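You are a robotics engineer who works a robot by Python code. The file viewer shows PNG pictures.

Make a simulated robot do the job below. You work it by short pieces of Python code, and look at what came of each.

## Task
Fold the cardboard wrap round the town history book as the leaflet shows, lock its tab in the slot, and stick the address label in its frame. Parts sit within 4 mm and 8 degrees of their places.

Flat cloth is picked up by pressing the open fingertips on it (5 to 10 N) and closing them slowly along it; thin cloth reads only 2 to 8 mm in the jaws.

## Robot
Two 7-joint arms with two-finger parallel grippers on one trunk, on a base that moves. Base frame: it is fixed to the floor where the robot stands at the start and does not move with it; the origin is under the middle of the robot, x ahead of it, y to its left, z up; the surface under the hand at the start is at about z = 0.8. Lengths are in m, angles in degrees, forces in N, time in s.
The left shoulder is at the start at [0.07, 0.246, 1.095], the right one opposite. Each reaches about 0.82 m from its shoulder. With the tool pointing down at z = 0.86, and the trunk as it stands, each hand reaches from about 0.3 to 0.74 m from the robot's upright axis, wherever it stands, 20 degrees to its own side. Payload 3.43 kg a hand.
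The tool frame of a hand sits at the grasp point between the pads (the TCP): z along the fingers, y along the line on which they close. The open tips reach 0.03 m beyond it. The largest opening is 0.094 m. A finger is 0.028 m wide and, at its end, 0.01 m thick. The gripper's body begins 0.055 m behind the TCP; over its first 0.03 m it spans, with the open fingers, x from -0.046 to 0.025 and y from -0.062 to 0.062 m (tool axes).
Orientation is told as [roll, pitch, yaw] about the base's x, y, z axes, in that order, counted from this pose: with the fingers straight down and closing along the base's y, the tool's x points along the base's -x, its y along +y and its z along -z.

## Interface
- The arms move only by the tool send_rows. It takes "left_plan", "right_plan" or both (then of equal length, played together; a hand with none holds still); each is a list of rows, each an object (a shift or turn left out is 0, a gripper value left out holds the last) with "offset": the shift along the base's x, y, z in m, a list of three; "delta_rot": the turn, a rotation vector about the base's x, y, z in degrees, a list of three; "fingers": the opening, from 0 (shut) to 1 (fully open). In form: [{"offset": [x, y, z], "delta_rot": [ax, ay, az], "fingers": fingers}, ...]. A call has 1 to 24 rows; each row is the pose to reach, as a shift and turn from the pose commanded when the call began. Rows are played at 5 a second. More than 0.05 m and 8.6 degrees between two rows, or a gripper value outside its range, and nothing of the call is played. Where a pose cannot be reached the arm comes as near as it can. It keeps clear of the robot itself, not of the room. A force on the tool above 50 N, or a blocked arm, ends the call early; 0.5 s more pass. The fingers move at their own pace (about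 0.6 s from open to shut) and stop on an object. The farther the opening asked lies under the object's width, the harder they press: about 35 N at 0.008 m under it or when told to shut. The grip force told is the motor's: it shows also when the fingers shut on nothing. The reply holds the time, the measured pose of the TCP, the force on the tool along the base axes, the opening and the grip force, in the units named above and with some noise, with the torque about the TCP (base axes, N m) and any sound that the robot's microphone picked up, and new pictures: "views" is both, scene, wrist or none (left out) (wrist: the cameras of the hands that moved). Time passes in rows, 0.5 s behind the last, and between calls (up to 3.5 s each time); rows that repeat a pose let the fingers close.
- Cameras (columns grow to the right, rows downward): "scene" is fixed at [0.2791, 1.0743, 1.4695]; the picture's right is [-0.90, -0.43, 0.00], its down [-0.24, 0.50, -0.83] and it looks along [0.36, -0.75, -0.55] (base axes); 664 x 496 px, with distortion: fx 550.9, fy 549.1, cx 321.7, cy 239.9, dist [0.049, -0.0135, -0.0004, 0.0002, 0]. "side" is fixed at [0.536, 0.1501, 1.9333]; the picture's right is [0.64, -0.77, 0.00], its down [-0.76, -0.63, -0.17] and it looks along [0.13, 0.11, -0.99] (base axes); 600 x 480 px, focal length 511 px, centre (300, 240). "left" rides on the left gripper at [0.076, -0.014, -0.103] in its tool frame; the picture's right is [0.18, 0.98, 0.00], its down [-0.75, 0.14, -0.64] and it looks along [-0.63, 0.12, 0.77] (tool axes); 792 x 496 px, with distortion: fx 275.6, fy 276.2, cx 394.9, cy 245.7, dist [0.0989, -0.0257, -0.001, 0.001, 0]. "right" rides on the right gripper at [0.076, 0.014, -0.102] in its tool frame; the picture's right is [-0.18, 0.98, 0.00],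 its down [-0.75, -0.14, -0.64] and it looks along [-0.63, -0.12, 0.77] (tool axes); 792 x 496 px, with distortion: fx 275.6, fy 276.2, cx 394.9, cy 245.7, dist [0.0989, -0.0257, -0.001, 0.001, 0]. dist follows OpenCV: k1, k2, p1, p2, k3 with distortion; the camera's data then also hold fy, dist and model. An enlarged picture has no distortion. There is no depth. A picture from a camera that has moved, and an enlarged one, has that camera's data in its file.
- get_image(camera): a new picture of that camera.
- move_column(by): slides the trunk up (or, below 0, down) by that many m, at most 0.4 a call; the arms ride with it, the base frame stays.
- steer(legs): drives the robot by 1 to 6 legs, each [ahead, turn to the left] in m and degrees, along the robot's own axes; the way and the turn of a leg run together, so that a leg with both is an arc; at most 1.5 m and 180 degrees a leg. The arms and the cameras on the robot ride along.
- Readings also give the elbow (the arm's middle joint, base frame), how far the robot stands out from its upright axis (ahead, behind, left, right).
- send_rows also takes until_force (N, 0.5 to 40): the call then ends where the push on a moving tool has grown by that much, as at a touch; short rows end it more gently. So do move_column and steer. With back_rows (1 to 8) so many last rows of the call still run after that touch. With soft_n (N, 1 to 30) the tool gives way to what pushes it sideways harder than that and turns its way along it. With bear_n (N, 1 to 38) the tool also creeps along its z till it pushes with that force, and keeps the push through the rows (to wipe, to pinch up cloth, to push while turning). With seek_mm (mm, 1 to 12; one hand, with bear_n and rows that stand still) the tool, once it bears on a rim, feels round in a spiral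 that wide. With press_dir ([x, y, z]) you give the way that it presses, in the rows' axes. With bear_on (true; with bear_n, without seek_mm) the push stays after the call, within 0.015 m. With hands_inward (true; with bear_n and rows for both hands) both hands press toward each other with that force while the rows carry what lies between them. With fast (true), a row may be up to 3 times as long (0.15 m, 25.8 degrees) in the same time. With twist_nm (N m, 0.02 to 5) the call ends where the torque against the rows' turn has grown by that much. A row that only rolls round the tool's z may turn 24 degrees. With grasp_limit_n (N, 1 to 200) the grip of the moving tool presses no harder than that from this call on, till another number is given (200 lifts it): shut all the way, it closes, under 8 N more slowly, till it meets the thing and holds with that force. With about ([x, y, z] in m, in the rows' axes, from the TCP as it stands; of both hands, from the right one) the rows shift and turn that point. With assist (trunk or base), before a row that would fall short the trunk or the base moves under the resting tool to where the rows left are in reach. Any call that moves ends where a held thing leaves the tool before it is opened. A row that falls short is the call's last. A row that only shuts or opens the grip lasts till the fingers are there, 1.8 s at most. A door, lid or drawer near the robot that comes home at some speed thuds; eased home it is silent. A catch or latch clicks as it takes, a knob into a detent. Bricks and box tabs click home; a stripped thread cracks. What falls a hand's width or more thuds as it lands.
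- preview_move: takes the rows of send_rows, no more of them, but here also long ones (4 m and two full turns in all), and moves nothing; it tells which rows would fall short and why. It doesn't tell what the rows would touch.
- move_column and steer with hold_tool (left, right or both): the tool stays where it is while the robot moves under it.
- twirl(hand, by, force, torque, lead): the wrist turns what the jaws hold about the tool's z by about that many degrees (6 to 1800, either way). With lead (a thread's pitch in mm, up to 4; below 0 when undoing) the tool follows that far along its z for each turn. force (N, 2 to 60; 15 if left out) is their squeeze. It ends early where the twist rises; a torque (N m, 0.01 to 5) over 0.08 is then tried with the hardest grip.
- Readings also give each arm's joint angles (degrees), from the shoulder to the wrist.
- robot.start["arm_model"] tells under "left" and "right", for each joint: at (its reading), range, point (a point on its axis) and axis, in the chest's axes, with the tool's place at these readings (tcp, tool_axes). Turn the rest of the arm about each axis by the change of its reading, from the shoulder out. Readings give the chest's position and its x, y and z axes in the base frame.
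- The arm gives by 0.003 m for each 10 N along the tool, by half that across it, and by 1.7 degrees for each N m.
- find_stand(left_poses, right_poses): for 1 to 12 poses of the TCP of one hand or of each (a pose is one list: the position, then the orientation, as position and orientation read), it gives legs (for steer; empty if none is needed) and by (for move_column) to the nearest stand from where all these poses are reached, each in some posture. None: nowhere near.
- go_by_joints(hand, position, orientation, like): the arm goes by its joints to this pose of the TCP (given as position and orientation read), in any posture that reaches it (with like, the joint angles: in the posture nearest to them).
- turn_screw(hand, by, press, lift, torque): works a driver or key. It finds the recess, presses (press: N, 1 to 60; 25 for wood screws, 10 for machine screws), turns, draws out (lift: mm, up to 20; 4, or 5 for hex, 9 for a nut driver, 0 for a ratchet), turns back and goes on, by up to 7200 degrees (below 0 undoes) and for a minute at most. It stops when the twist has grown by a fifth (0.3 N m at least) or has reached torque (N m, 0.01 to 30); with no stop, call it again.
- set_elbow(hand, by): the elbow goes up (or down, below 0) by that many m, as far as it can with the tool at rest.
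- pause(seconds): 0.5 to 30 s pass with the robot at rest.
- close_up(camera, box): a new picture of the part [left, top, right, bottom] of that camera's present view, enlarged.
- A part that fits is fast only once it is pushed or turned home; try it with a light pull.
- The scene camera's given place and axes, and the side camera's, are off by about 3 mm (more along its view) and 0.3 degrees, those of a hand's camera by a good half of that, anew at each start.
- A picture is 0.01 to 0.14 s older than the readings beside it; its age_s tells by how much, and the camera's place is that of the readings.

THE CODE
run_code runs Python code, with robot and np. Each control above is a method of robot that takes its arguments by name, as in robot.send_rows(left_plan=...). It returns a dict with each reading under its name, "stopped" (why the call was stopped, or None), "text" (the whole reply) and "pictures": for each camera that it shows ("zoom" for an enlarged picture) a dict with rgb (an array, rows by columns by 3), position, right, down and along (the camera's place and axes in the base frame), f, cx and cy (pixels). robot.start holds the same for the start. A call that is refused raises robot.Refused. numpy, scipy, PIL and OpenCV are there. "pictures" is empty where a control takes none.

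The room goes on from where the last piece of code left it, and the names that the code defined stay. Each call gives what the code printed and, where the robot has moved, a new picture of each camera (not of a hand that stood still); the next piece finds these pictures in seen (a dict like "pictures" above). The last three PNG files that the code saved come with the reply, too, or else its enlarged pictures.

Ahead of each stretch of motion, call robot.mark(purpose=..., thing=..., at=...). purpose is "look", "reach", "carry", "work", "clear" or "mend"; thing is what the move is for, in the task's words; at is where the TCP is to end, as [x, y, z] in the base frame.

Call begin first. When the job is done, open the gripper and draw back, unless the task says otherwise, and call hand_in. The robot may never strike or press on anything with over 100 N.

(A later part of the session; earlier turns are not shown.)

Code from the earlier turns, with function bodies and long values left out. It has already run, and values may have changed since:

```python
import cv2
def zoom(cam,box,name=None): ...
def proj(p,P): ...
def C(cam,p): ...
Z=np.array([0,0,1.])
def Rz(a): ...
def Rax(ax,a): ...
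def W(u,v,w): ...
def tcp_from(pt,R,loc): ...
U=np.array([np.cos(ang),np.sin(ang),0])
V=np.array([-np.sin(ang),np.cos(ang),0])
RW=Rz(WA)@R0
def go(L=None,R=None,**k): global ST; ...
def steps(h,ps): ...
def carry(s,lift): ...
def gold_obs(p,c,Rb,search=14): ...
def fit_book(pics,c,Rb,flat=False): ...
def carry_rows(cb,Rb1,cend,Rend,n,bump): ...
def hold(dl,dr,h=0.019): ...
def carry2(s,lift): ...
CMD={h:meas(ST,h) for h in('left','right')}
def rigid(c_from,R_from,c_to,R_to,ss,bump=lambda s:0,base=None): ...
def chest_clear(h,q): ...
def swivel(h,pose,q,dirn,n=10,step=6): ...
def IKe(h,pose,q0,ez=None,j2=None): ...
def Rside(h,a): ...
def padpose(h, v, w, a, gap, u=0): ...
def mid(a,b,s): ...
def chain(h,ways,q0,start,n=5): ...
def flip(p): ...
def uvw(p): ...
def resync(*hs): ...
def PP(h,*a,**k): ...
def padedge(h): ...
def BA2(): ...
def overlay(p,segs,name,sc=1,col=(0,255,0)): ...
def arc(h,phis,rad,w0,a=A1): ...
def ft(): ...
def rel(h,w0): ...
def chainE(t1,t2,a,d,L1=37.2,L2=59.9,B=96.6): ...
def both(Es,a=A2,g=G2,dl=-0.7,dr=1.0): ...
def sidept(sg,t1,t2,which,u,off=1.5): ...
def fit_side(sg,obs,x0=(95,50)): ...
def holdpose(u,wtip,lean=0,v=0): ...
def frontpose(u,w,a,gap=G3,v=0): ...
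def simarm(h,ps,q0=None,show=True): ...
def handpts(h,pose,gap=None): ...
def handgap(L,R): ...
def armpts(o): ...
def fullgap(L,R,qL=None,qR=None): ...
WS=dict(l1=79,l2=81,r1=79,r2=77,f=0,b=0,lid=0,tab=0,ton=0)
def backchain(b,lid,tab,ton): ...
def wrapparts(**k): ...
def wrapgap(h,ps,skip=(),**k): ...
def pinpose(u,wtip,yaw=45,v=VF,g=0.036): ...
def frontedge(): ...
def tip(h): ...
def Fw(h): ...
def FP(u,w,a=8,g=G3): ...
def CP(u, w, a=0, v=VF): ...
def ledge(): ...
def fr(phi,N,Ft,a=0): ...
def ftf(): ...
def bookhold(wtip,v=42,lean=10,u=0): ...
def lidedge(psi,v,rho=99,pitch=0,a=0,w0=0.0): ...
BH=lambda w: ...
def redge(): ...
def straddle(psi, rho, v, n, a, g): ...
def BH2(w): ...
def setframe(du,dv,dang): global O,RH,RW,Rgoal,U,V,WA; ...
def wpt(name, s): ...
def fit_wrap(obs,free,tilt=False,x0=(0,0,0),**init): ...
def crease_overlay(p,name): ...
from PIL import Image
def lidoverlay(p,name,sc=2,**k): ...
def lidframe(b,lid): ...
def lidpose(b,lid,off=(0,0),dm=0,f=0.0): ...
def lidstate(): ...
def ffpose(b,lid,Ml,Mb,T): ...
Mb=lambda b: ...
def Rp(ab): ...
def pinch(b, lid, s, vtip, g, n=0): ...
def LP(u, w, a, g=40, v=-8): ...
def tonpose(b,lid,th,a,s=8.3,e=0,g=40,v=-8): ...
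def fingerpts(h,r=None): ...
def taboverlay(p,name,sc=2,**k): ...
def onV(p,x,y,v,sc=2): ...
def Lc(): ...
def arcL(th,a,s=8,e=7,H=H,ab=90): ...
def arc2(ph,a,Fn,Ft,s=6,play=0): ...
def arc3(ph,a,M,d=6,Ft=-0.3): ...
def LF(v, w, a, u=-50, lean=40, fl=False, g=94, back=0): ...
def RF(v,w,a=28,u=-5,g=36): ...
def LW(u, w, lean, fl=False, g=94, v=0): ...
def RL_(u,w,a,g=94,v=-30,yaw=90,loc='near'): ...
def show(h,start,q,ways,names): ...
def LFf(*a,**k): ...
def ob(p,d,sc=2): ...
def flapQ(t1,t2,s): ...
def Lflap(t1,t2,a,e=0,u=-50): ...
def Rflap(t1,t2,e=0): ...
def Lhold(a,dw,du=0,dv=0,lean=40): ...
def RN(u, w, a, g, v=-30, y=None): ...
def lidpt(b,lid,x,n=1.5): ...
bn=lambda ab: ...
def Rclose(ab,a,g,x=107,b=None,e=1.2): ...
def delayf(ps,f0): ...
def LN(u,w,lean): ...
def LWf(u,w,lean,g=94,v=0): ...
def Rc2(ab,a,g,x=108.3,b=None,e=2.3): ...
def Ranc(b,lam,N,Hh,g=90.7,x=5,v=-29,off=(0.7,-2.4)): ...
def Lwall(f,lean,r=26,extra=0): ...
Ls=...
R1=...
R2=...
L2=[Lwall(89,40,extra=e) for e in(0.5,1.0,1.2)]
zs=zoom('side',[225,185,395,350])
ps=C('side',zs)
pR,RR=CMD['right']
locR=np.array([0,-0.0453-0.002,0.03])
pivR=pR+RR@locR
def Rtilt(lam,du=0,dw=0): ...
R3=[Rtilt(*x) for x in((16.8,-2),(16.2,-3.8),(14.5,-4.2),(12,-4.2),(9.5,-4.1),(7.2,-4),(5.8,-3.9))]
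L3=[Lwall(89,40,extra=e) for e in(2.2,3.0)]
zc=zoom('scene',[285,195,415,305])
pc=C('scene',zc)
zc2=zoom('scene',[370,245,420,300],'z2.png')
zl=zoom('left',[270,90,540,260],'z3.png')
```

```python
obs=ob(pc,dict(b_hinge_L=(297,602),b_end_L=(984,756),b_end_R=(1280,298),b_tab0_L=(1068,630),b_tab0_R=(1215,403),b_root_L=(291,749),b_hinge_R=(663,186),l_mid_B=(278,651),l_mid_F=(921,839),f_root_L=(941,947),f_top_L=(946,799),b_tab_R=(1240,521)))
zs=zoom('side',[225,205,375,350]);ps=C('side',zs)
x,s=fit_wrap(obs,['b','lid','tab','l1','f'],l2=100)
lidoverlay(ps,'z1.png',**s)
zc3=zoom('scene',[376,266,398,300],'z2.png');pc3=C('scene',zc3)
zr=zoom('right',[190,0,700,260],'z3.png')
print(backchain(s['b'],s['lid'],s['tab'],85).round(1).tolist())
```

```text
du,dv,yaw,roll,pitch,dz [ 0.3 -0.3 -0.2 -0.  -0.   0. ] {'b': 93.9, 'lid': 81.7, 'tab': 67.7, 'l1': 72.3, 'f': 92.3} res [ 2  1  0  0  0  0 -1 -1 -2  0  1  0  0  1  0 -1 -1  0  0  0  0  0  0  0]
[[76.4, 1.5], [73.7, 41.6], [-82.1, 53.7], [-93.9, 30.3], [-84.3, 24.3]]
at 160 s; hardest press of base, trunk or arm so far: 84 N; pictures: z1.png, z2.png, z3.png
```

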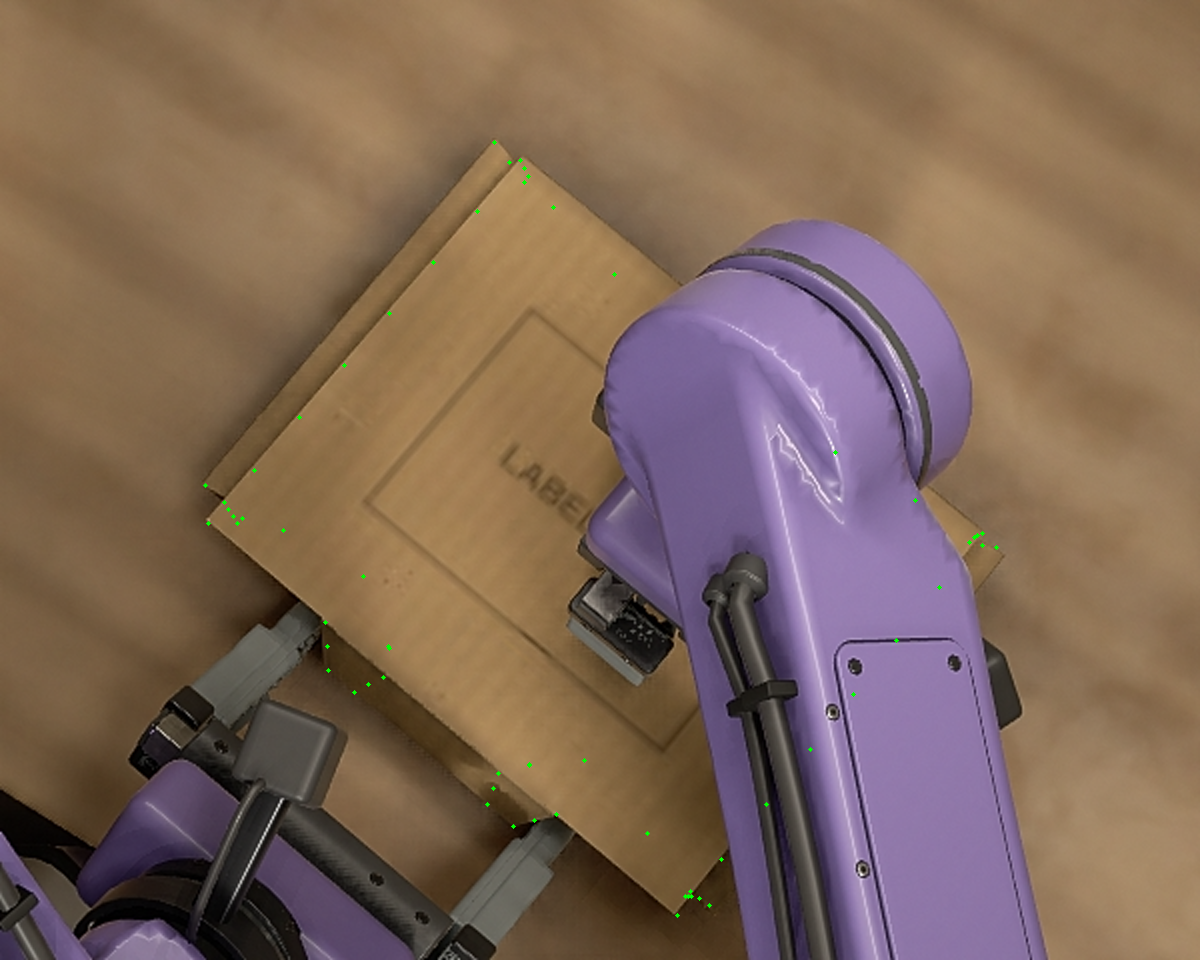

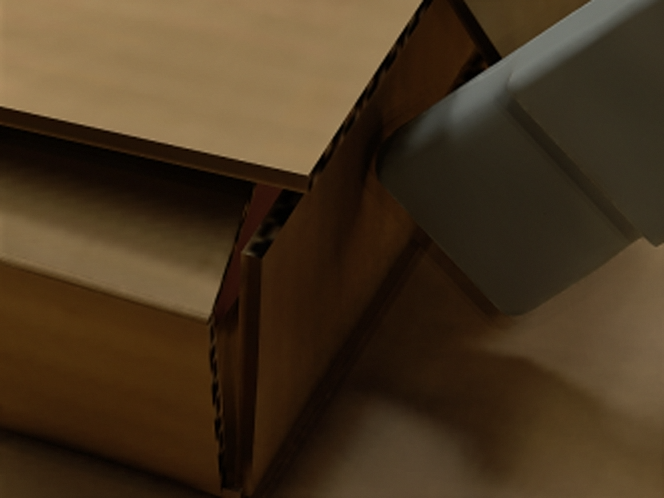

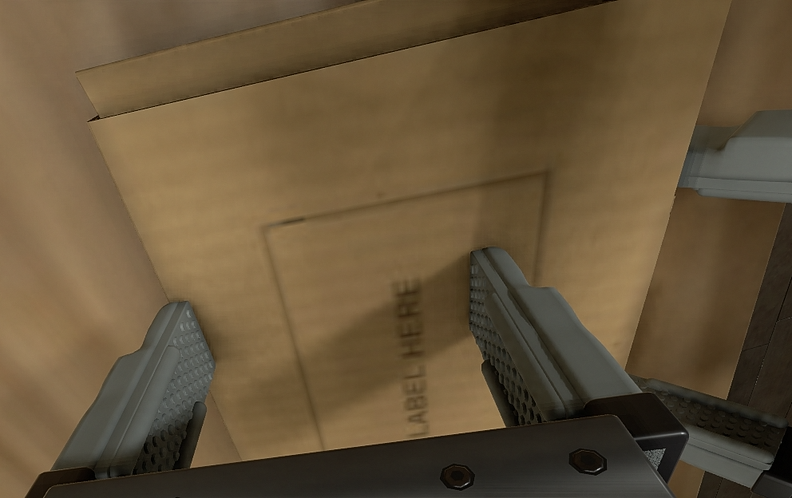

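```python
setframe(0.3,-0.3,-0.2);WS.update({k:float(v) for k,v in s.items()})
pivR=pivR  # kept in base coordinates
R4=[Rtilt(*x) for x in((4.6,-3.2),(3.4,-2.4),(2.5,-1.8),(2.3,-1.6))]
L4=[Lwall(89,40,extra=e) for e in(2.6,2.3,2.0,1.5)]+[LWf(u,w,l,g,0.5) for u,w,l,g in((-77,25.7,40,94),(-83,25.5,39,94),(-93,25.5,37,94),(-103,26,35,94),(-106,26,33.5,70),(-105,26,32.5,45),(-103,25.8,32,30))]
print(steps('left',L4));fullgap(L4,R4);print([round(handpts('left',p)[:,2].min()-0.8,4) for p in L4])
robot.mark(purpose='reach',thing='cardboard wrap tab',at=[float(x) for x in L4[-1][0]])
r=go(L4,R4);print(Fw('left'),Fw('right'))
def bright(p,name,gam=0.55):
    Image.fromarray((255*(p['rgb']/255.)**gam).astype(np.uint8)).save(name)
zc=zoom('scene',[285,195,415,305]);pc=C('scene',zc);lidoverlay(pc,'z1.png',b=90,lid=88.9,tab=60,f=85)
zc2=zoom('scene',[378,252,418,298]);pc2=C('scene',zc2);bright(zc2,'z2.png')
print([[uvw(q).tolist() for q in f] for f in fingerpts('right')]);print([[uvw(q).tolist() for q in f] for f in fingerpts('left')])
```

```text
(np.float64(0.0096), np.float64(2.0))
left chest 0.04 err 0.0002 [107.   6.  63. 118.  37.  90.  96.] elbow [0.45 0.49 1.17] wrist [0.37 0.21 1.  ]
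right chest 0.058 err 0.0001 [ 95.  17.  77.  74. -51. -98.  -9.] elbow [ 0.41 -0.06  1.11] wrist [0.64 0.18 1.06]
gap [43, 43, 43, 44, 47, 53, 62, 72, 72, 69, 65]
[np.float64(0.0078), np.float64(0.0078), np.float64(0.0078), np.float64(0.0077), np.float64(0.0077), np.float64(0.0079), np.float64(0.0086), np.float64(0.0099), np.float64(0.0105), np.float64(0.011), np.float64(0.011)]
t 163.1 stopped None
left [0.4736 0.2116 0.8434] [-0.2, 32.3, 179.7] err mm [-0.5  0.2 -0.4] deg 0.4 F [-0.8, 0.0, -0.2] M [-0.01, 0.01, -0.02] gap 0.0303 0.1 q [106.6, 6.4, 63.2, 117.8, 36.7, 90.4, 96.1]
right [0.6303 0.1805 0.8732] [1.4, -0.1, 89.7] err mm [ 1.7 -1.2  2.6] deg 0.9 F [-0.8, -1.9, 12.1] M [-0.1, -0.4, -0.03] gap 0.0906 0.0 q [95.4, 17.1, 76.7, 74.8, -51.1, -97.2, -8.9]
  > left joints allow a turn about the tool's z of: [200.0, -180.0]
  > right joints allow a turn about the tool's z of: [230.0, -180.0]
  > hardest press of base, trunk or arm so far: 84 N
  > stops so far: 1
[-0.8 -0.  -0.2] [-0.8 -1.9 12.1]
[[[-20.5, -15.6, 44.3], [-30.5, -15.6, 44.6], [-20.5, -43.6, 44.3], [-30.5, -43.6, 44.5]], [[70.1, -15.6, 42.1], [80.1, -15.6, 41.9], [70.1, -43.6, 42.1], [80.1, -43.6, 41.8]]]
[[[-127.1, -14.4, 10.5], [-127.1, -24.4, 10.5], [-103.4, -14.4, 25.5], [-103.4, -24.4, 25.4]], [[-127.1, 15.9, 10.6], [-127.1, 25.9, 10.6], [-103.5, 15.9, 25.6], [-103.5, 25.9, 25.6]]]
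at 163 s; hardest press of base, trunk or arm so far: 84 N; pictures: scene, right, left, side, z1.png, z2.png
```

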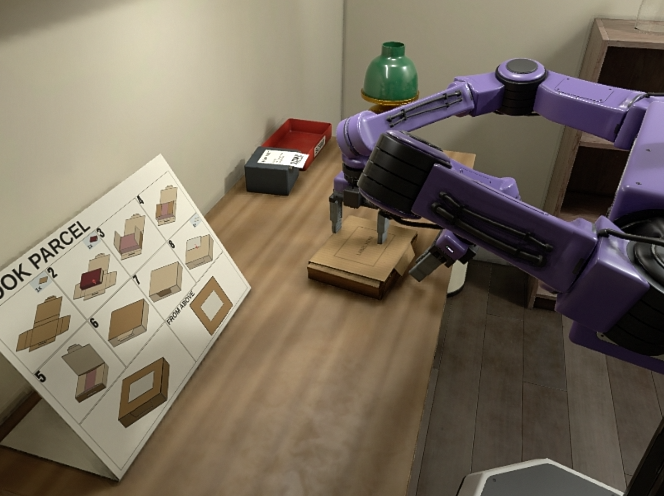

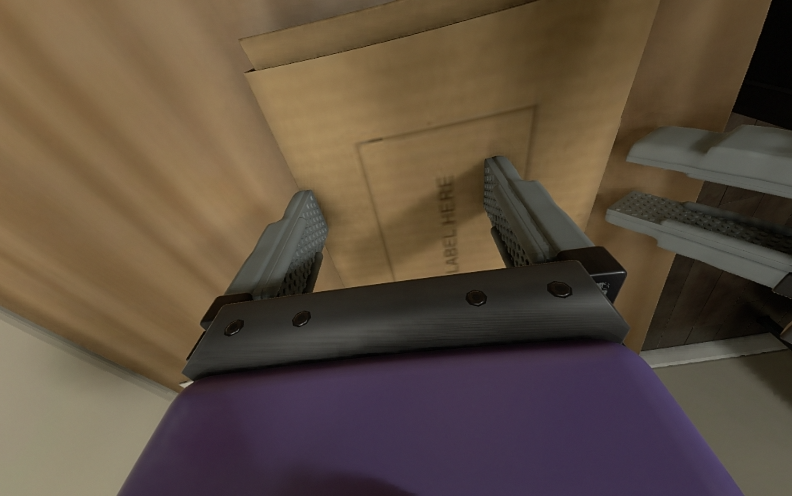

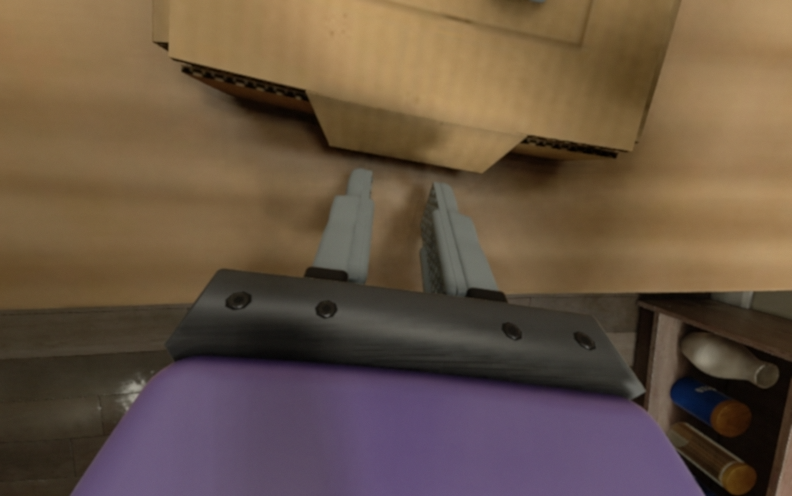

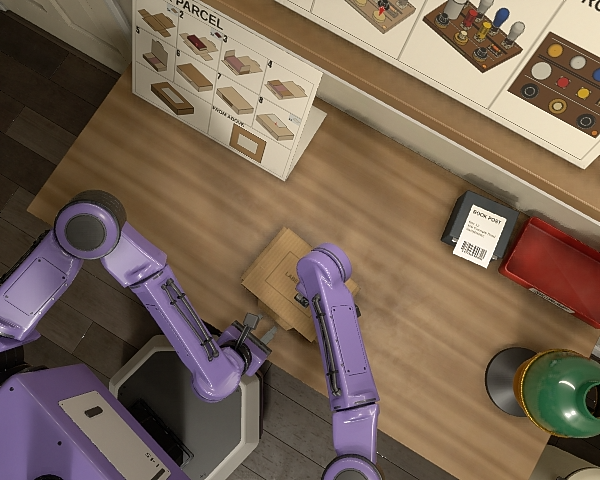

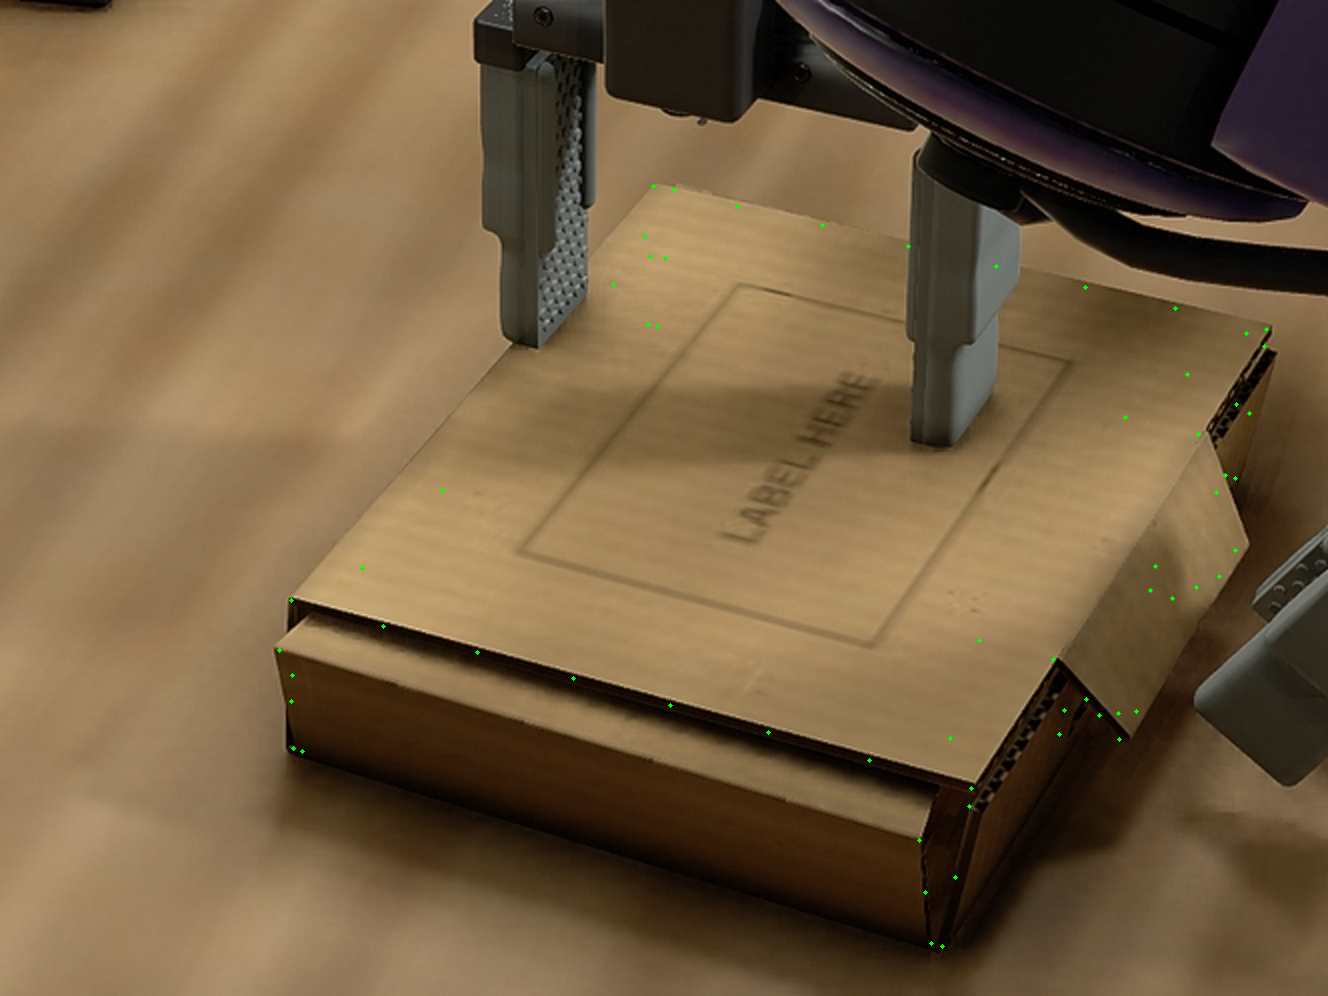

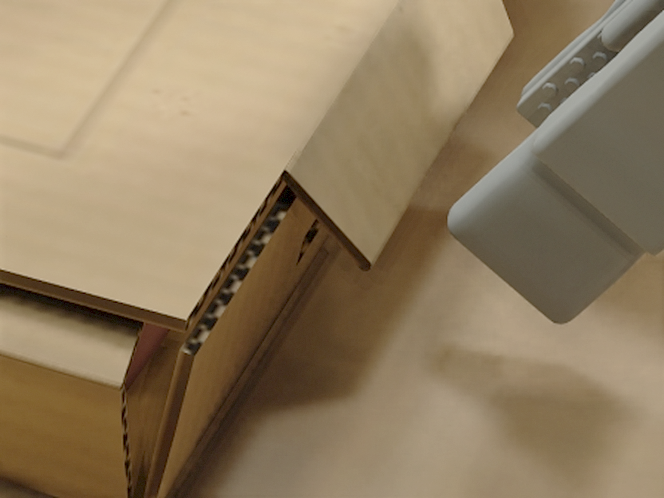

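```python
for n,(x_,y_,v) in dict(lidend=(186.5,325.5,96.6),walltop=(189,350,96.6),tab0=(286,176,47.5),tabend=(366,267,39),slotlow=(298,264,30),finger=(449,222,25.9)).items(): print(n,onV(pc2,x_,y_,v,1))
zc3=zoom('scene',[388,262,408,282]);pc3=C('scene',zc3);bright(zc3,'z1.png',0.5)
zc4=zoom('scene',[378,275,398,300]);pc4=C('scene',zc4);bright(zc4,'z2.png',0.5)
obs=ob(pc,dict(b_hinge_L=(291,600),b_end_L=(974,786),b_end_R=(1271,327),b_tab0_L=(1059,660),b_tab0_R=(1208,435),b_root_L=(290,748),b_hinge_R=(656,186),l_mid_B=(277,650),l_mid_F=(919,839),f_root_L=(942,948),f_top_L=(976,808),f_top_R=(1273,351),b_tab_R=(1245,546),b_tab_L=(1127,738)))
x,s=fit_wrap(obs,['b','lid','tab','l1','f'],l2=106,b=90,lid=88.5,tab=55,f=83)
print(backchain(s['b'],s['lid'],s['tab'],85).round(1).tolist())
```

```text
lidend [-81.1  96.6  44.9]
walltop [-81.9  96.6  39.9]
tab0 [-81.2  47.5  44. ]
tabend [-95.   39.   22.6]
slotlow [-79.7  30.   11.9]
finger [-105.6   25.9   27.4]
du,dv,yaw,roll,pitch,dz [-0.   0.1 -0.1  0.  -0.   0. ] {'b': 91.4, 'lid': 87.2, 'tab': 57.4, 'l1': 72.4, 'f': 82.1} res [ 2  1  0  0  0  1 -1 -1 -3 -1  1  0  1  1  1  0 -1  1 -1 -1  0  1  0 -1
  0  1  1 -1]
[[76.4, 1.5], [75.4, 41.7], [-80.8, 45.4], [-95.5, 23.7], [-86.7, 16.6]]
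at 163 s; hardest press of base, trunk or arm so far: 84 N; pictures: z1.png, z2.png
```

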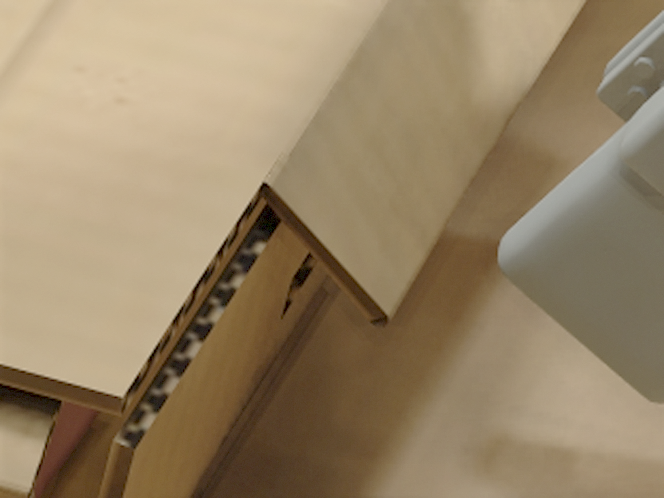

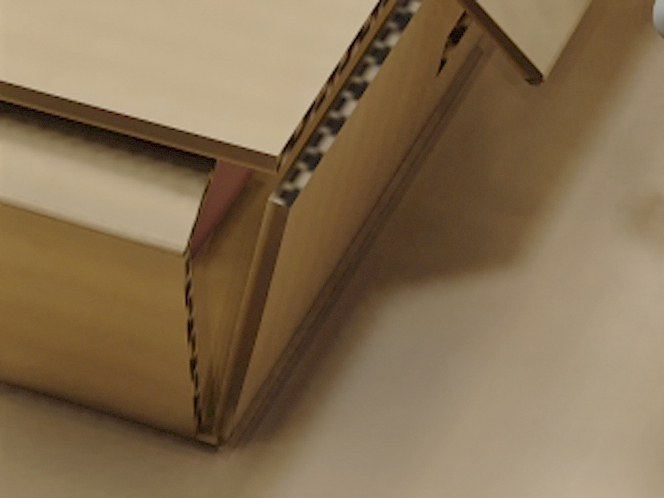

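```python
for n,(x_,y_,v) in dict(low=(282,318,30),up=(290,279,30),tab0=(264,191,47.5),tabend=(380,321,39),lidend=(123,406,96.6),walltop=(123,446,96.6)).items(): print(n,onV(pc3,x_,y_,v,1))
ims=[]
for i in range(4): ims.append(zoom('scene',[392,267,402,277]))
pc5=C('scene',ims[0]);av=np.mean([i['rgb'] for i in ims],0)
im=(255*np.clip(av/110.,0,1)**0.7).astype(np.uint8).copy()
fr_=np.radians(82.3)
for d in(10.5,17.3):
    for v in np.linspace(30,12,7):
        q=proj(pc5,W(-76.4-d*np.cos(fr_)-1.5*np.sin(fr_),v,1.5+d*np.sin(fr_)-1.5*np.cos(fr_)))[0];cv2.circle(im,(int(q[0]),int(q[1])),2,(0,255,0),-1)
Image.fromarray(im).save('z1.png')
for we in(44.2,45.2):
  print('we',we)
  for t in(57,62,67,72,75,78,81,84,87,90):
    tr=np.radians(t);Hh=np.array([-80.9,we]);d1=np.array([-np.cos(tr),-np.sin(tr)]);E=Hh+26.2*d1;a2=np.radians(180+t+85);d2=np.array([np.cos(a2),np.sin(a2)]);T=E+11.3*d2;n2=np.array([-d2[1],d2[0]])
    print('  ',t,'end',E.round(1),'tip up/low',(T+1.5*n2).round(1),(T-1.5*n2).round(1))
```

```text
low [-79.5  30.   11.8]
up [-80.1  30.   18.1]
tab0 [-81.   47.5  43.9]
tabend [-94.8  39.   22.7]
lidend [-81.   96.6  44.8]
walltop [-81.4  96.6  39. ]
we 44.2
   57 end [-95.2  22.2] tip up/low [-85.3  16.5] [-87.2  14.1]
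   62 end [-93.2  21.1] tip up/low [-82.9  16.2] [-84.5  13.7]
   67 end [-91.1  20.1] tip up/low [-80.5  16.1] [-81.9  13.5]
   72 end [-89.   19.3] tip up/low [-78.   16.2] [-79.2  13.5]
   75 end [-87.7  18.9] tip up/low [-76.5  16.4] [-77.6  13.6]
   78 end [-86.3  18.6] tip up/low [-75.1  16.7] [-76.   13.8]
   81 end [-85.   18.3] tip up/low [-73.7  17. ] [-74.4  14.1]
   84 end [-83.6  18.1] tip up/low [-72.3  17.5] [-72.8  14.5]
   87 end [-82.3  18. ] tip up/low [-70.9  17.9] [-71.3  15. ]
   90 end [-80.9  18. ] tip up/low [-69.5  18.5] [-69.8  15.5]
we 45.2
   57 end [-95.2  23.2] tip up/low [-85.3  17.5] [-87.2  15.1]
   62 end [-93.2  22.1] tip up/low [-82.9  17.2] [-84.5  14.7]
   67 end [-91.1  21.1] tip up/low [-80.5  17.1] [-81.9  14.5]
   72 end [-89.   20.3] tip up/low [-78.   17.2] [-79.2  14.5]
   75 end [-87.7  19.9] tip up/low [-76.5  17.4] [-77.6  14.6]
   78 end [-86.3  19.6] tip up/low [-75.1  17.7] [-76.   14.8]
   81 end [-85.   19.3] tip up/low [-73.7  18. ] [-74.4  15.1]
   84 end [-83.6  19.1] tip up/low [-72.3  18.5] [-72.8  15.5]
   87 end [-82.3  19. ] tip up/low [-70.9  18.9] [-71.3  16. ]
   90 end [-80.9  19. ] tip up/low [-69.5  19.5] [-69.8  16.5]
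at 163 s; hardest press of base, trunk or arm so far: 84 N; pictures: z1.png
```

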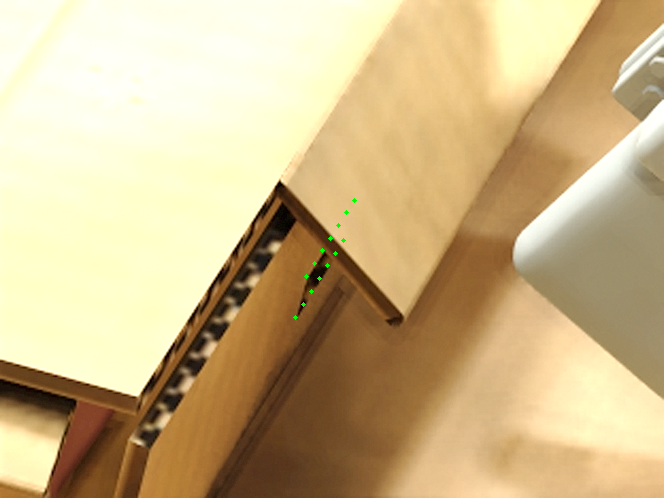

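```python
L5=[LWf(u,w,32,30,0.3) for u,w in((-97,28),(-91.5,28),(-88.5,26.6),(-86,25.6),(-83.8,24.8),(-81.6,24.2))]
robot.mark(purpose='work',thing='cardboard wrap tab into the slot',at=[float(x) for x in L5[-1][0]])
r=go(L5,until_force=5);print(Fw('left'),Fw('right'))
zc2=zoom('scene',[378,252,418,298]);pc2=C('scene',zc2);bright(zc2,'z1.png')
zc3=zoom('scene',[388,262,408,282]);pc3=C('scene',zc3);bright(zc3,'z2.png',0.5)
print([[uvw(q).tolist() for q in f] for f in fingerpts('left')])
```

```text
t 164.7 stopped None
left [0.4931 0.2101 0.8437] [-0.2, 32.2, 179.7] err mm [-2.4 -1.   1.5] deg 0.3 F [-4.4, 0.6, 1.1] M [0.03, 0.07, 0.0] gap 0.0303 0.0 q [106.7, 7.0, 62.5, 114.9, 38.2, 87.7, 94.2]
right [0.6304 0.1806 0.8732] [1.4, -0.1, 89.7] err mm [ 1.8 -1.1  2.6] deg 0.9 F [0.7, -1.0, 11.0] M [-0.04, -0.44, 0.0] gap 0.0908 0.7 q [95.3, 17.0, 76.7, 74.7, -51.1, -97.1, -9.1]
  > left joints allow a turn about the tool's z of: [210.0, -170.0]
  > hardest press of base, trunk or arm so far: 84 N
  > stops so far: 1
[-4.4  0.6  1.1] [ 0.7 -1.  11. ]
[[[-107.6, -15.8, 10.8], [-107.6, -25.8, 10.8], [-84.0, -15.8, 25.7], [-83.9, -25.8, 25.7]], [[-107.7, 14.5, 10.9], [-107.7, 24.5, 10.9], [-84.0, 14.5, 25.8], [-84.0, 24.5, 25.8]]]
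at 165 s; hardest press of base, trunk or arm so far: 84 N; pictures: scene, left, side, z1.png, z2.png
```

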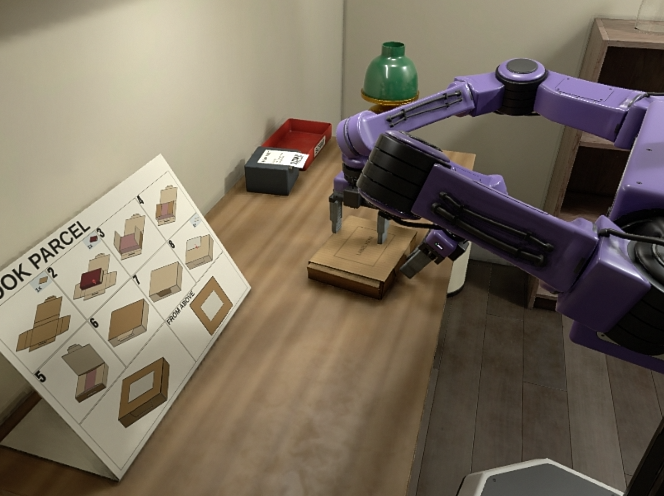

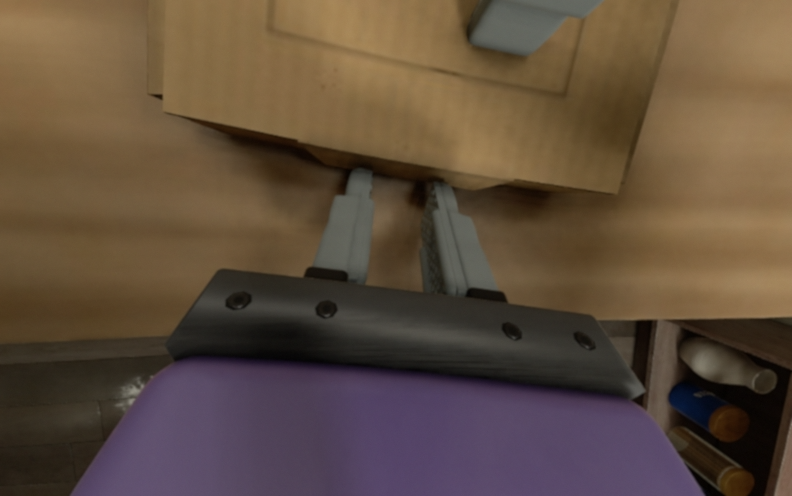

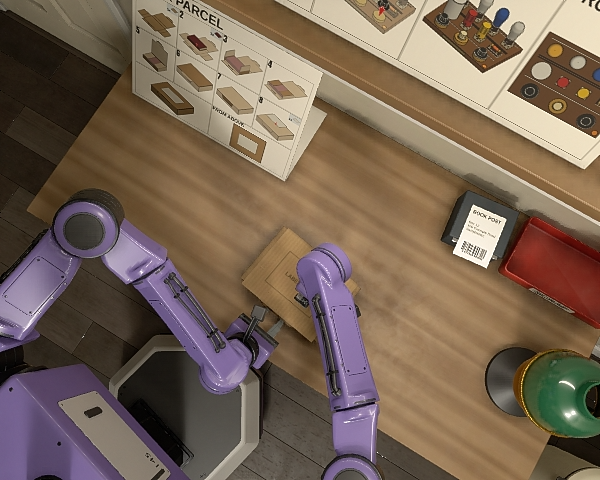

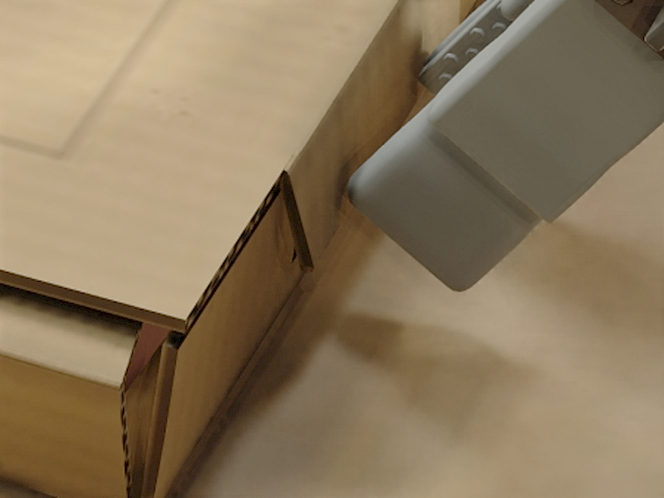

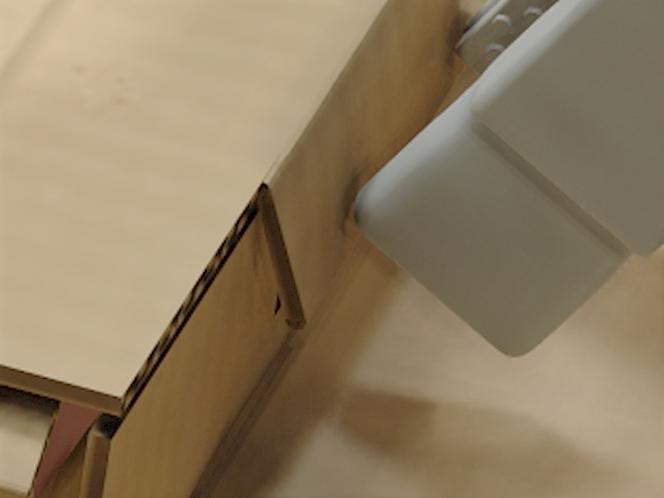

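```python
for n,(x_,y_,v) in dict(low=(276,317,30),tab0=(262,190,47.5),tabend=(295,324,39),lidend=(121,407,96.6),walltop=(98,432,96.6),finger=(355,210,24.5)).items(): print(n,onV(pc3,x_,y_,v,1))
ims=[zoom('scene',[388,262,408,282])['rgb'].astype(float) for i in range(8)];av=np.mean(ims,0)
im=(255*np.clip(av/100.,0,1)**0.6).astype(np.uint8)
Image.fromarray(cv2.resize(im[150:400,180:440],None,fx=4,fy=4,interpolation=cv2.INTER_CUBIC)).save('z1.png')
zc4=zoom('scene',[378,275,398,300]);pc4=C('scene',zc4);bright(zc4,'z2.png',0.5)
zl=zoom('left',[280,110,540,230]);bright(zl,'z3.png',0.6)
r=robot.pause(seconds=0.5);print(r['text'][:700])
```

```text
low [-78.7  30.   11.6]
tab0 [-80.7  47.5  44. ]
tabend [-84.   39.   18.5]
lidend [-80.8  96.6  44.6]
walltop [-78.2  96.6  39.9]
finger [-86.   24.5  27.3]
t: 165.3
left_position: [0.4933, 0.2101, 0.8436]
left_orientation: [-0.2, 32.2, 179.7]
left_ft_force: [-2.9, 0.0, 0.4]
left_mean force: [-3.73, -0.17, 0.53]
left_moment: [0.03, 0.09, 0.02]
left_finger_gap: 0.0303
left_gripper_force: 0.0
left_joint angles: [106.6, 7.0, 62.5, 114.9, 38.2, 87.7, 94.2]
left_elbow: [0.4548, 0.4991, 1.1638]
right_position: [0.6304, 0.1807, 0.8731]
right_orientation: [1.3, -0.1, 89.7]
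right_ft_force: [1.1, -0.8, 11.6]
right_mean force: [0.51, -1.27, 11.33]
right_moment: [-0.09, -0.42, 0.01]
right_finger_gap: 0.0908
right_gripper_force: 0.2
right_joint angles: [95.3, 17.0, 76.7, 74.7, -51.2, -97.1, -9.0]
right_elbow: [0.4064, -0.0602, 1.1168]
trunk travel left (down
at 165 s; hardest press of base, trunk or arm so far: 84 N; pictures: scene, side, z1.png, z2.png, z3.png
```

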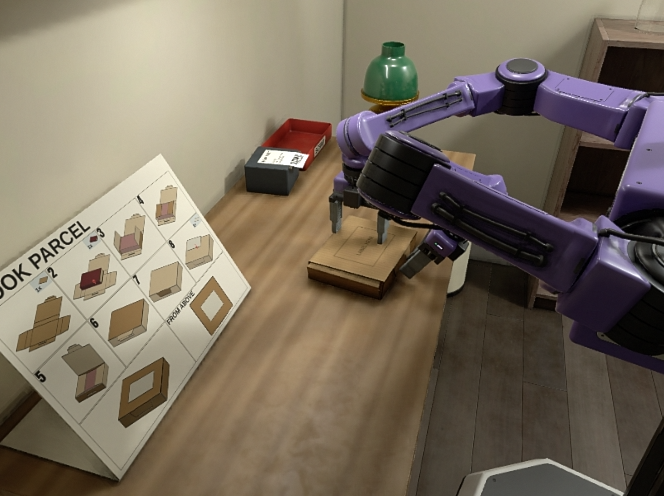

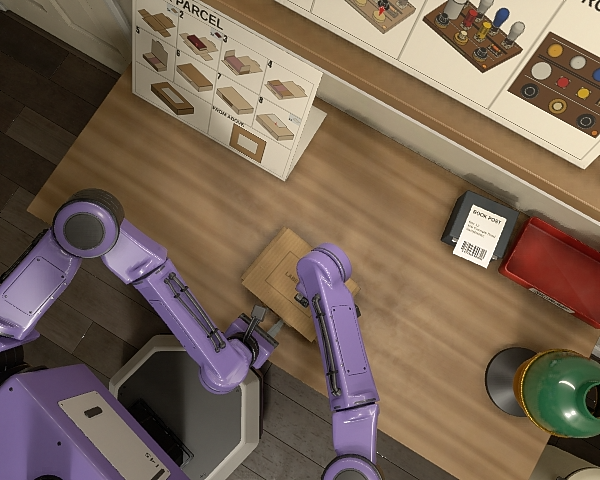

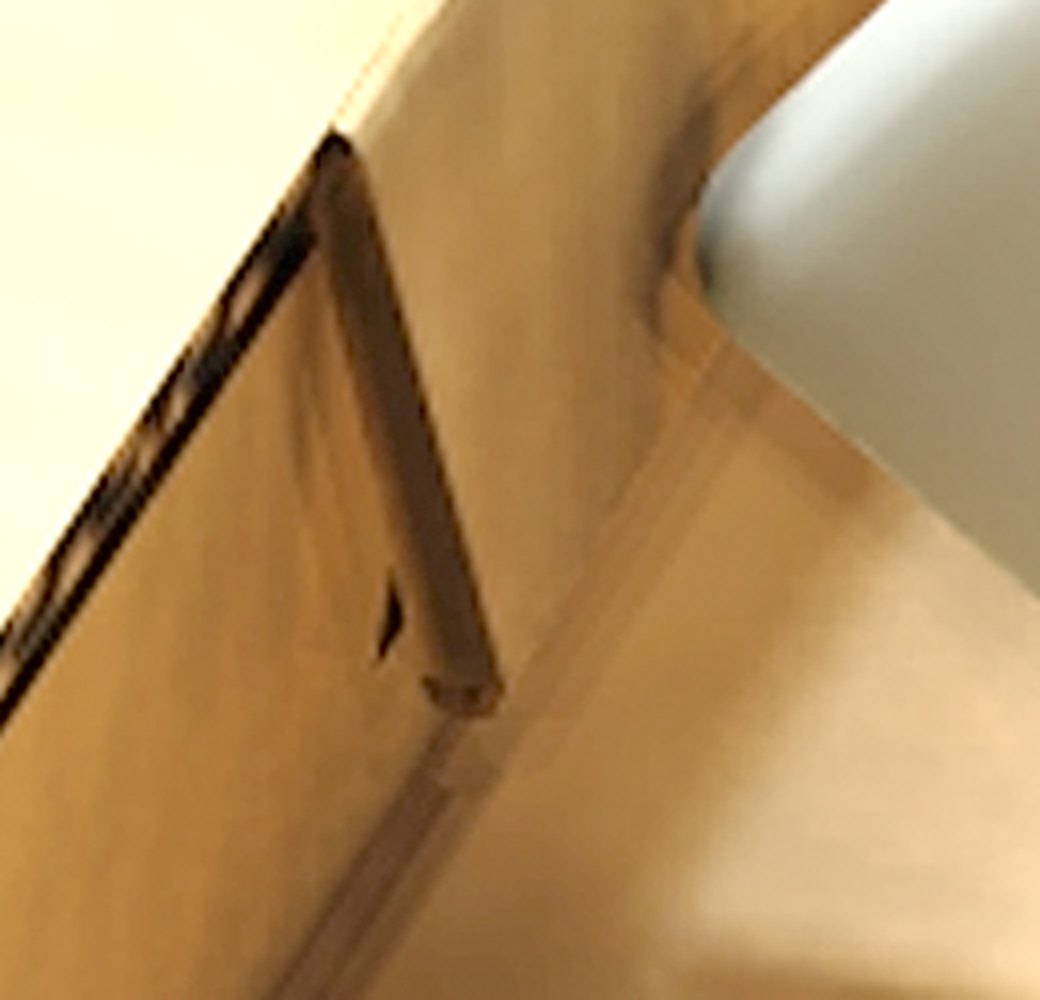

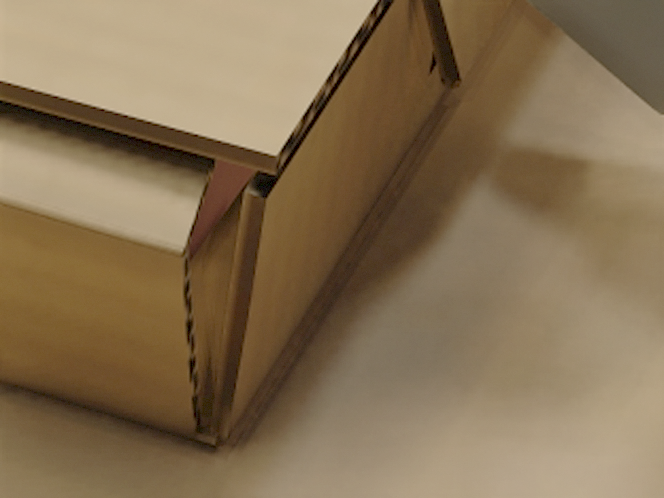

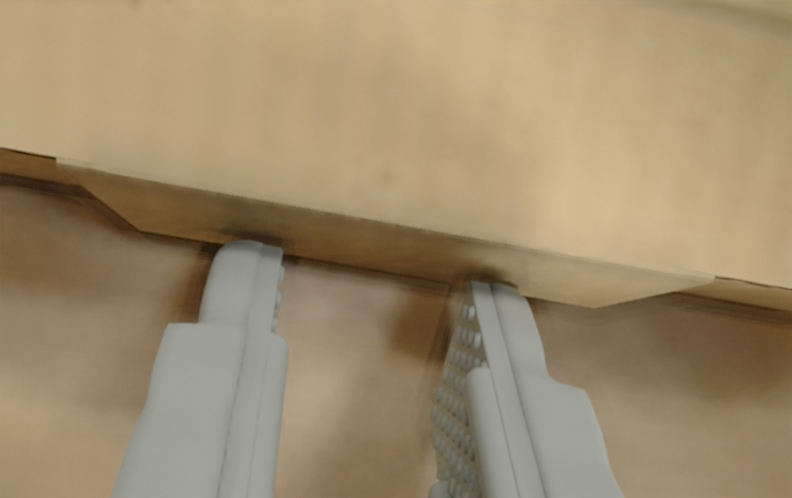

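```python
R6=[Rtilt(*x) for x in((1.7,-1.6,-0.8),(1.1,-1.6,-1.8),(0.7,-1.6,-2.6),(0.6,-1.6,-2.8))]
L6=[LWf(u,w,32,30,0.3) for u,w in((-80.5,23.4),(-79,22.5),(-77.3,21.8),(-75.8,21.5),(-74.8,21.5))]
robot.mark(purpose='work',thing='cardboard wrap tab into the slot',at=[float(x) for x in L6[-1][0]])
r=go(L6,R6);print(Fw('left'),Fw('right'))
zc2=zoom('scene',[378,252,418,298]);pc2=C('scene',zc2);bright(zc2,'z1.png')
zc3=zoom('scene',[388,262,408,282]);pc3=C('scene',zc3);bright(zc3,'z2.png',0.5)
print([[uvw(q).tolist() for q in f] for f in fingerpts('left')]);print(r['text'][-400:])
```

```text
t 166.6 stopped None
left [0.4962 0.2111 0.8408] [-0.4, 31.6, 179.6] err mm [-6.1  0.   1.3] deg 0.5 F [-10.7, -0.6, -1.0] M [0.01, 0.23, 0.0] gap 0.0303 0.1 q [106.3, 7.4, 62.4, 114.2, 38.5, 87.1, 93.4]
right [0.6291 0.1808 0.8734] [0.0, -0.2, 89.8] err mm [ 1.4 -0.9  7. ] deg 0.6 F [5.8, -0.2, 15.4] M [-0.03, -0.11, 0.04] gap 0.0908 0.2 q [95.0, 17.9, 77.6, 76.3, -53.2, -96.6, -8.1]
  > left joints allow a turn about the tool's z of: [210.0, -170.0]
  > right joints allow a turn about the tool's z of: [230.0, -170.0]
  > heard: click, click
  > hardest press of base, trunk or arm so far: 84 N
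  > stops so far: 1
[-10.7  -0.7  -1. ] [ 5.8 -0.2 15.4]
[[[-104.9, -14.7, 7.8], [-104.9, -24.7, 7.8], [-81.0, -14.7, 22.5], [-81.0, -24.7, 22.4]], [[-104.9, 15.6, 8.0], [-104.9, 25.6, 8.1], [-81.1, 15.6, 22.7], [-81.1, 25.6, 22.7]]]
oints allow a turn about the tool's z of: [230.0, -170.0]
trunk travel left (down, up): [-0.677, 0.163]
robot x, y, heading: [0.0747, 0.2734, -5.0]
stands out: [0.617, 0.272, 0.33, 0.381]
chest position: [0.0773, 0.2759, 1.0938]
chest axes: [[0.9961, -0.0878, 0.0024], [0.0878, 0.9961, 0.0], [-0.0023, 0.0002, 1.0]]
heard: click, click
hardest press of base, trunk or arm so far: 84 N
stops so far: 1
at 167 s; hardest press of base, trunk or arm so far: 84 N; pictures: scene, left, side, z1.png, z2.png
```

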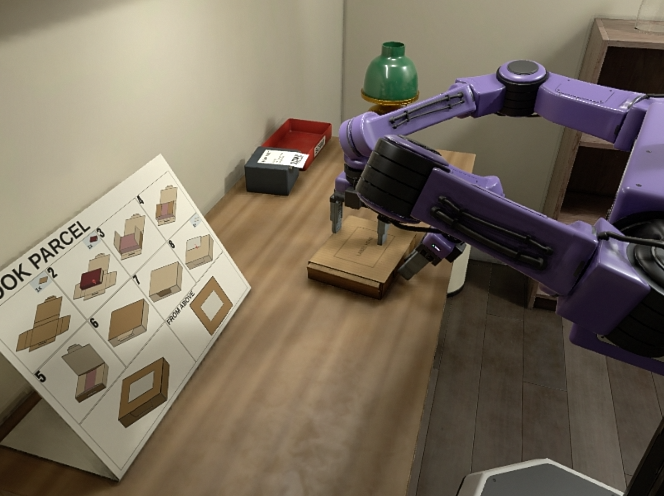

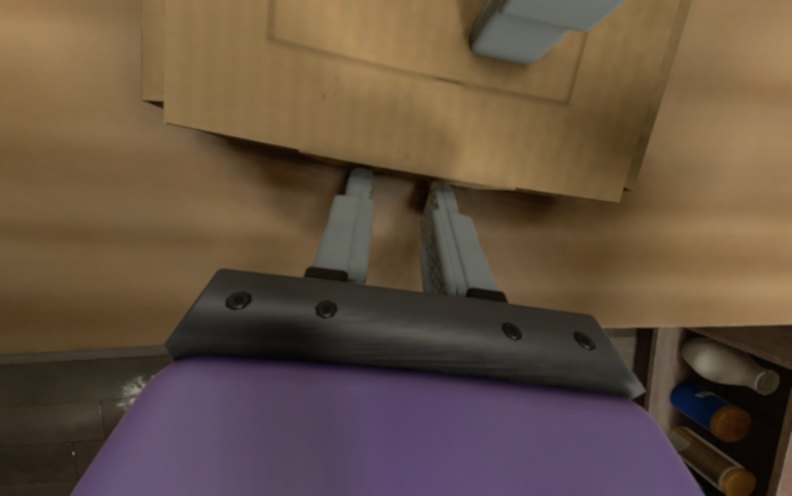

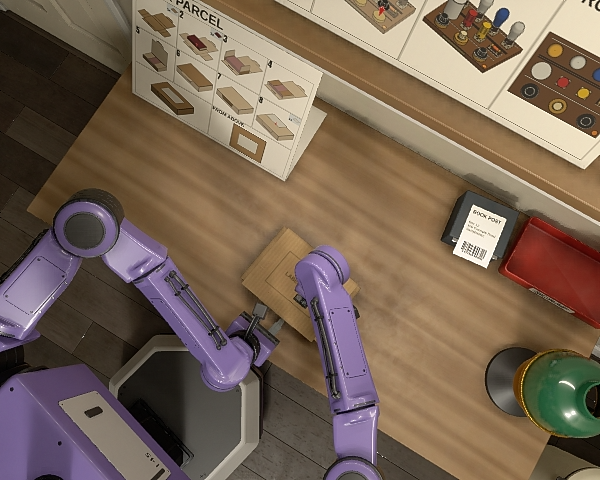

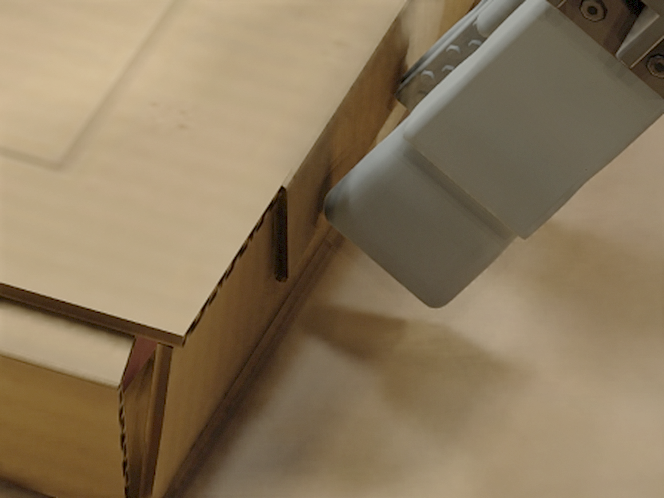

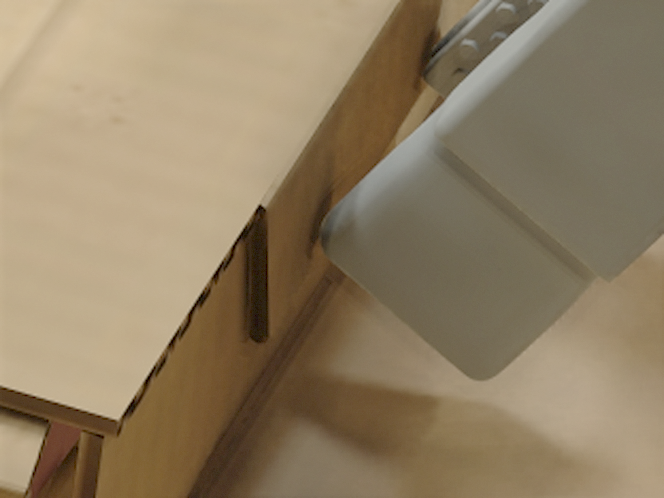

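```python
L7=[LWf(u,w,l,g,v) for u,w,l,g,v in((-79,22,32,30,.3),(-85,23,32,30,.3),(-94,27,32,30,1),(-102,34,32,32,3),(-108,42,32,34,6),(-111,48,32,36,9))]
R7=[Rtilt(*x) for x in((0.6,-1.3,-2.5),(0.5,-1,-1.5),(0.3,-0.5,1),(0,0,4),(0,0,8),(0,0,12))]
robot.mark(purpose='clear',thing='cardboard wrap tab',at=[float(x) for x in L7[-1][0]])
r=go(L7,R7);print(Fw('left'),Fw('right'))
zc=zoom('scene',[285,195,415,305]);pc=C('scene',zc);lidoverlay(pc,'z1.png',b=90,lid=90,tab=90,f=90,ton=90)
zc2=zoom('scene',[378,252,418,298]);pc2=C('scene',zc2);bright(zc2,'z2.png')
```

```text
t 169.0 stopped None
left [0.4657 0.2196 0.8662] [-0.1, 32.1, 179.9] err mm [-0.5 -0.3  0.2] deg 0.3 F [0.3, -0.1, 1.0] M [0.03, -0.02, -0.02] gap 0.0352 0.0 q [110.2, 8.4, 65.2, 121.6, 39.5, 91.8, 95.6]
right [0.6276 0.181  0.879 ] [0.0, -0.2, 89.8] err mm [-1.3 -0.7 -1.7] deg 0.2 F [-0.6, 0.7, 0.8] M [0.0, -0.04, 0.04] gap 0.0908 0.0 q [96.2, 18.3, 77.3, 77.3, -52.3, -96.8, -7.6]
  > left joints allow a turn about the tool's z of: [240.0, -180.0]
  > right joints allow a turn about the tool's z of: [230.0, -180.0]
  > hardest press of base, trunk or arm so far: 84 N
  > stops so far: 1
[ 0.3 -0.1  1. ] [-0.6  0.7  0.8]
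at 169 s; hardest press of base, trunk or arm so far: 84 N; pictures: scene, right, left, side, z1.png, z2.png
```

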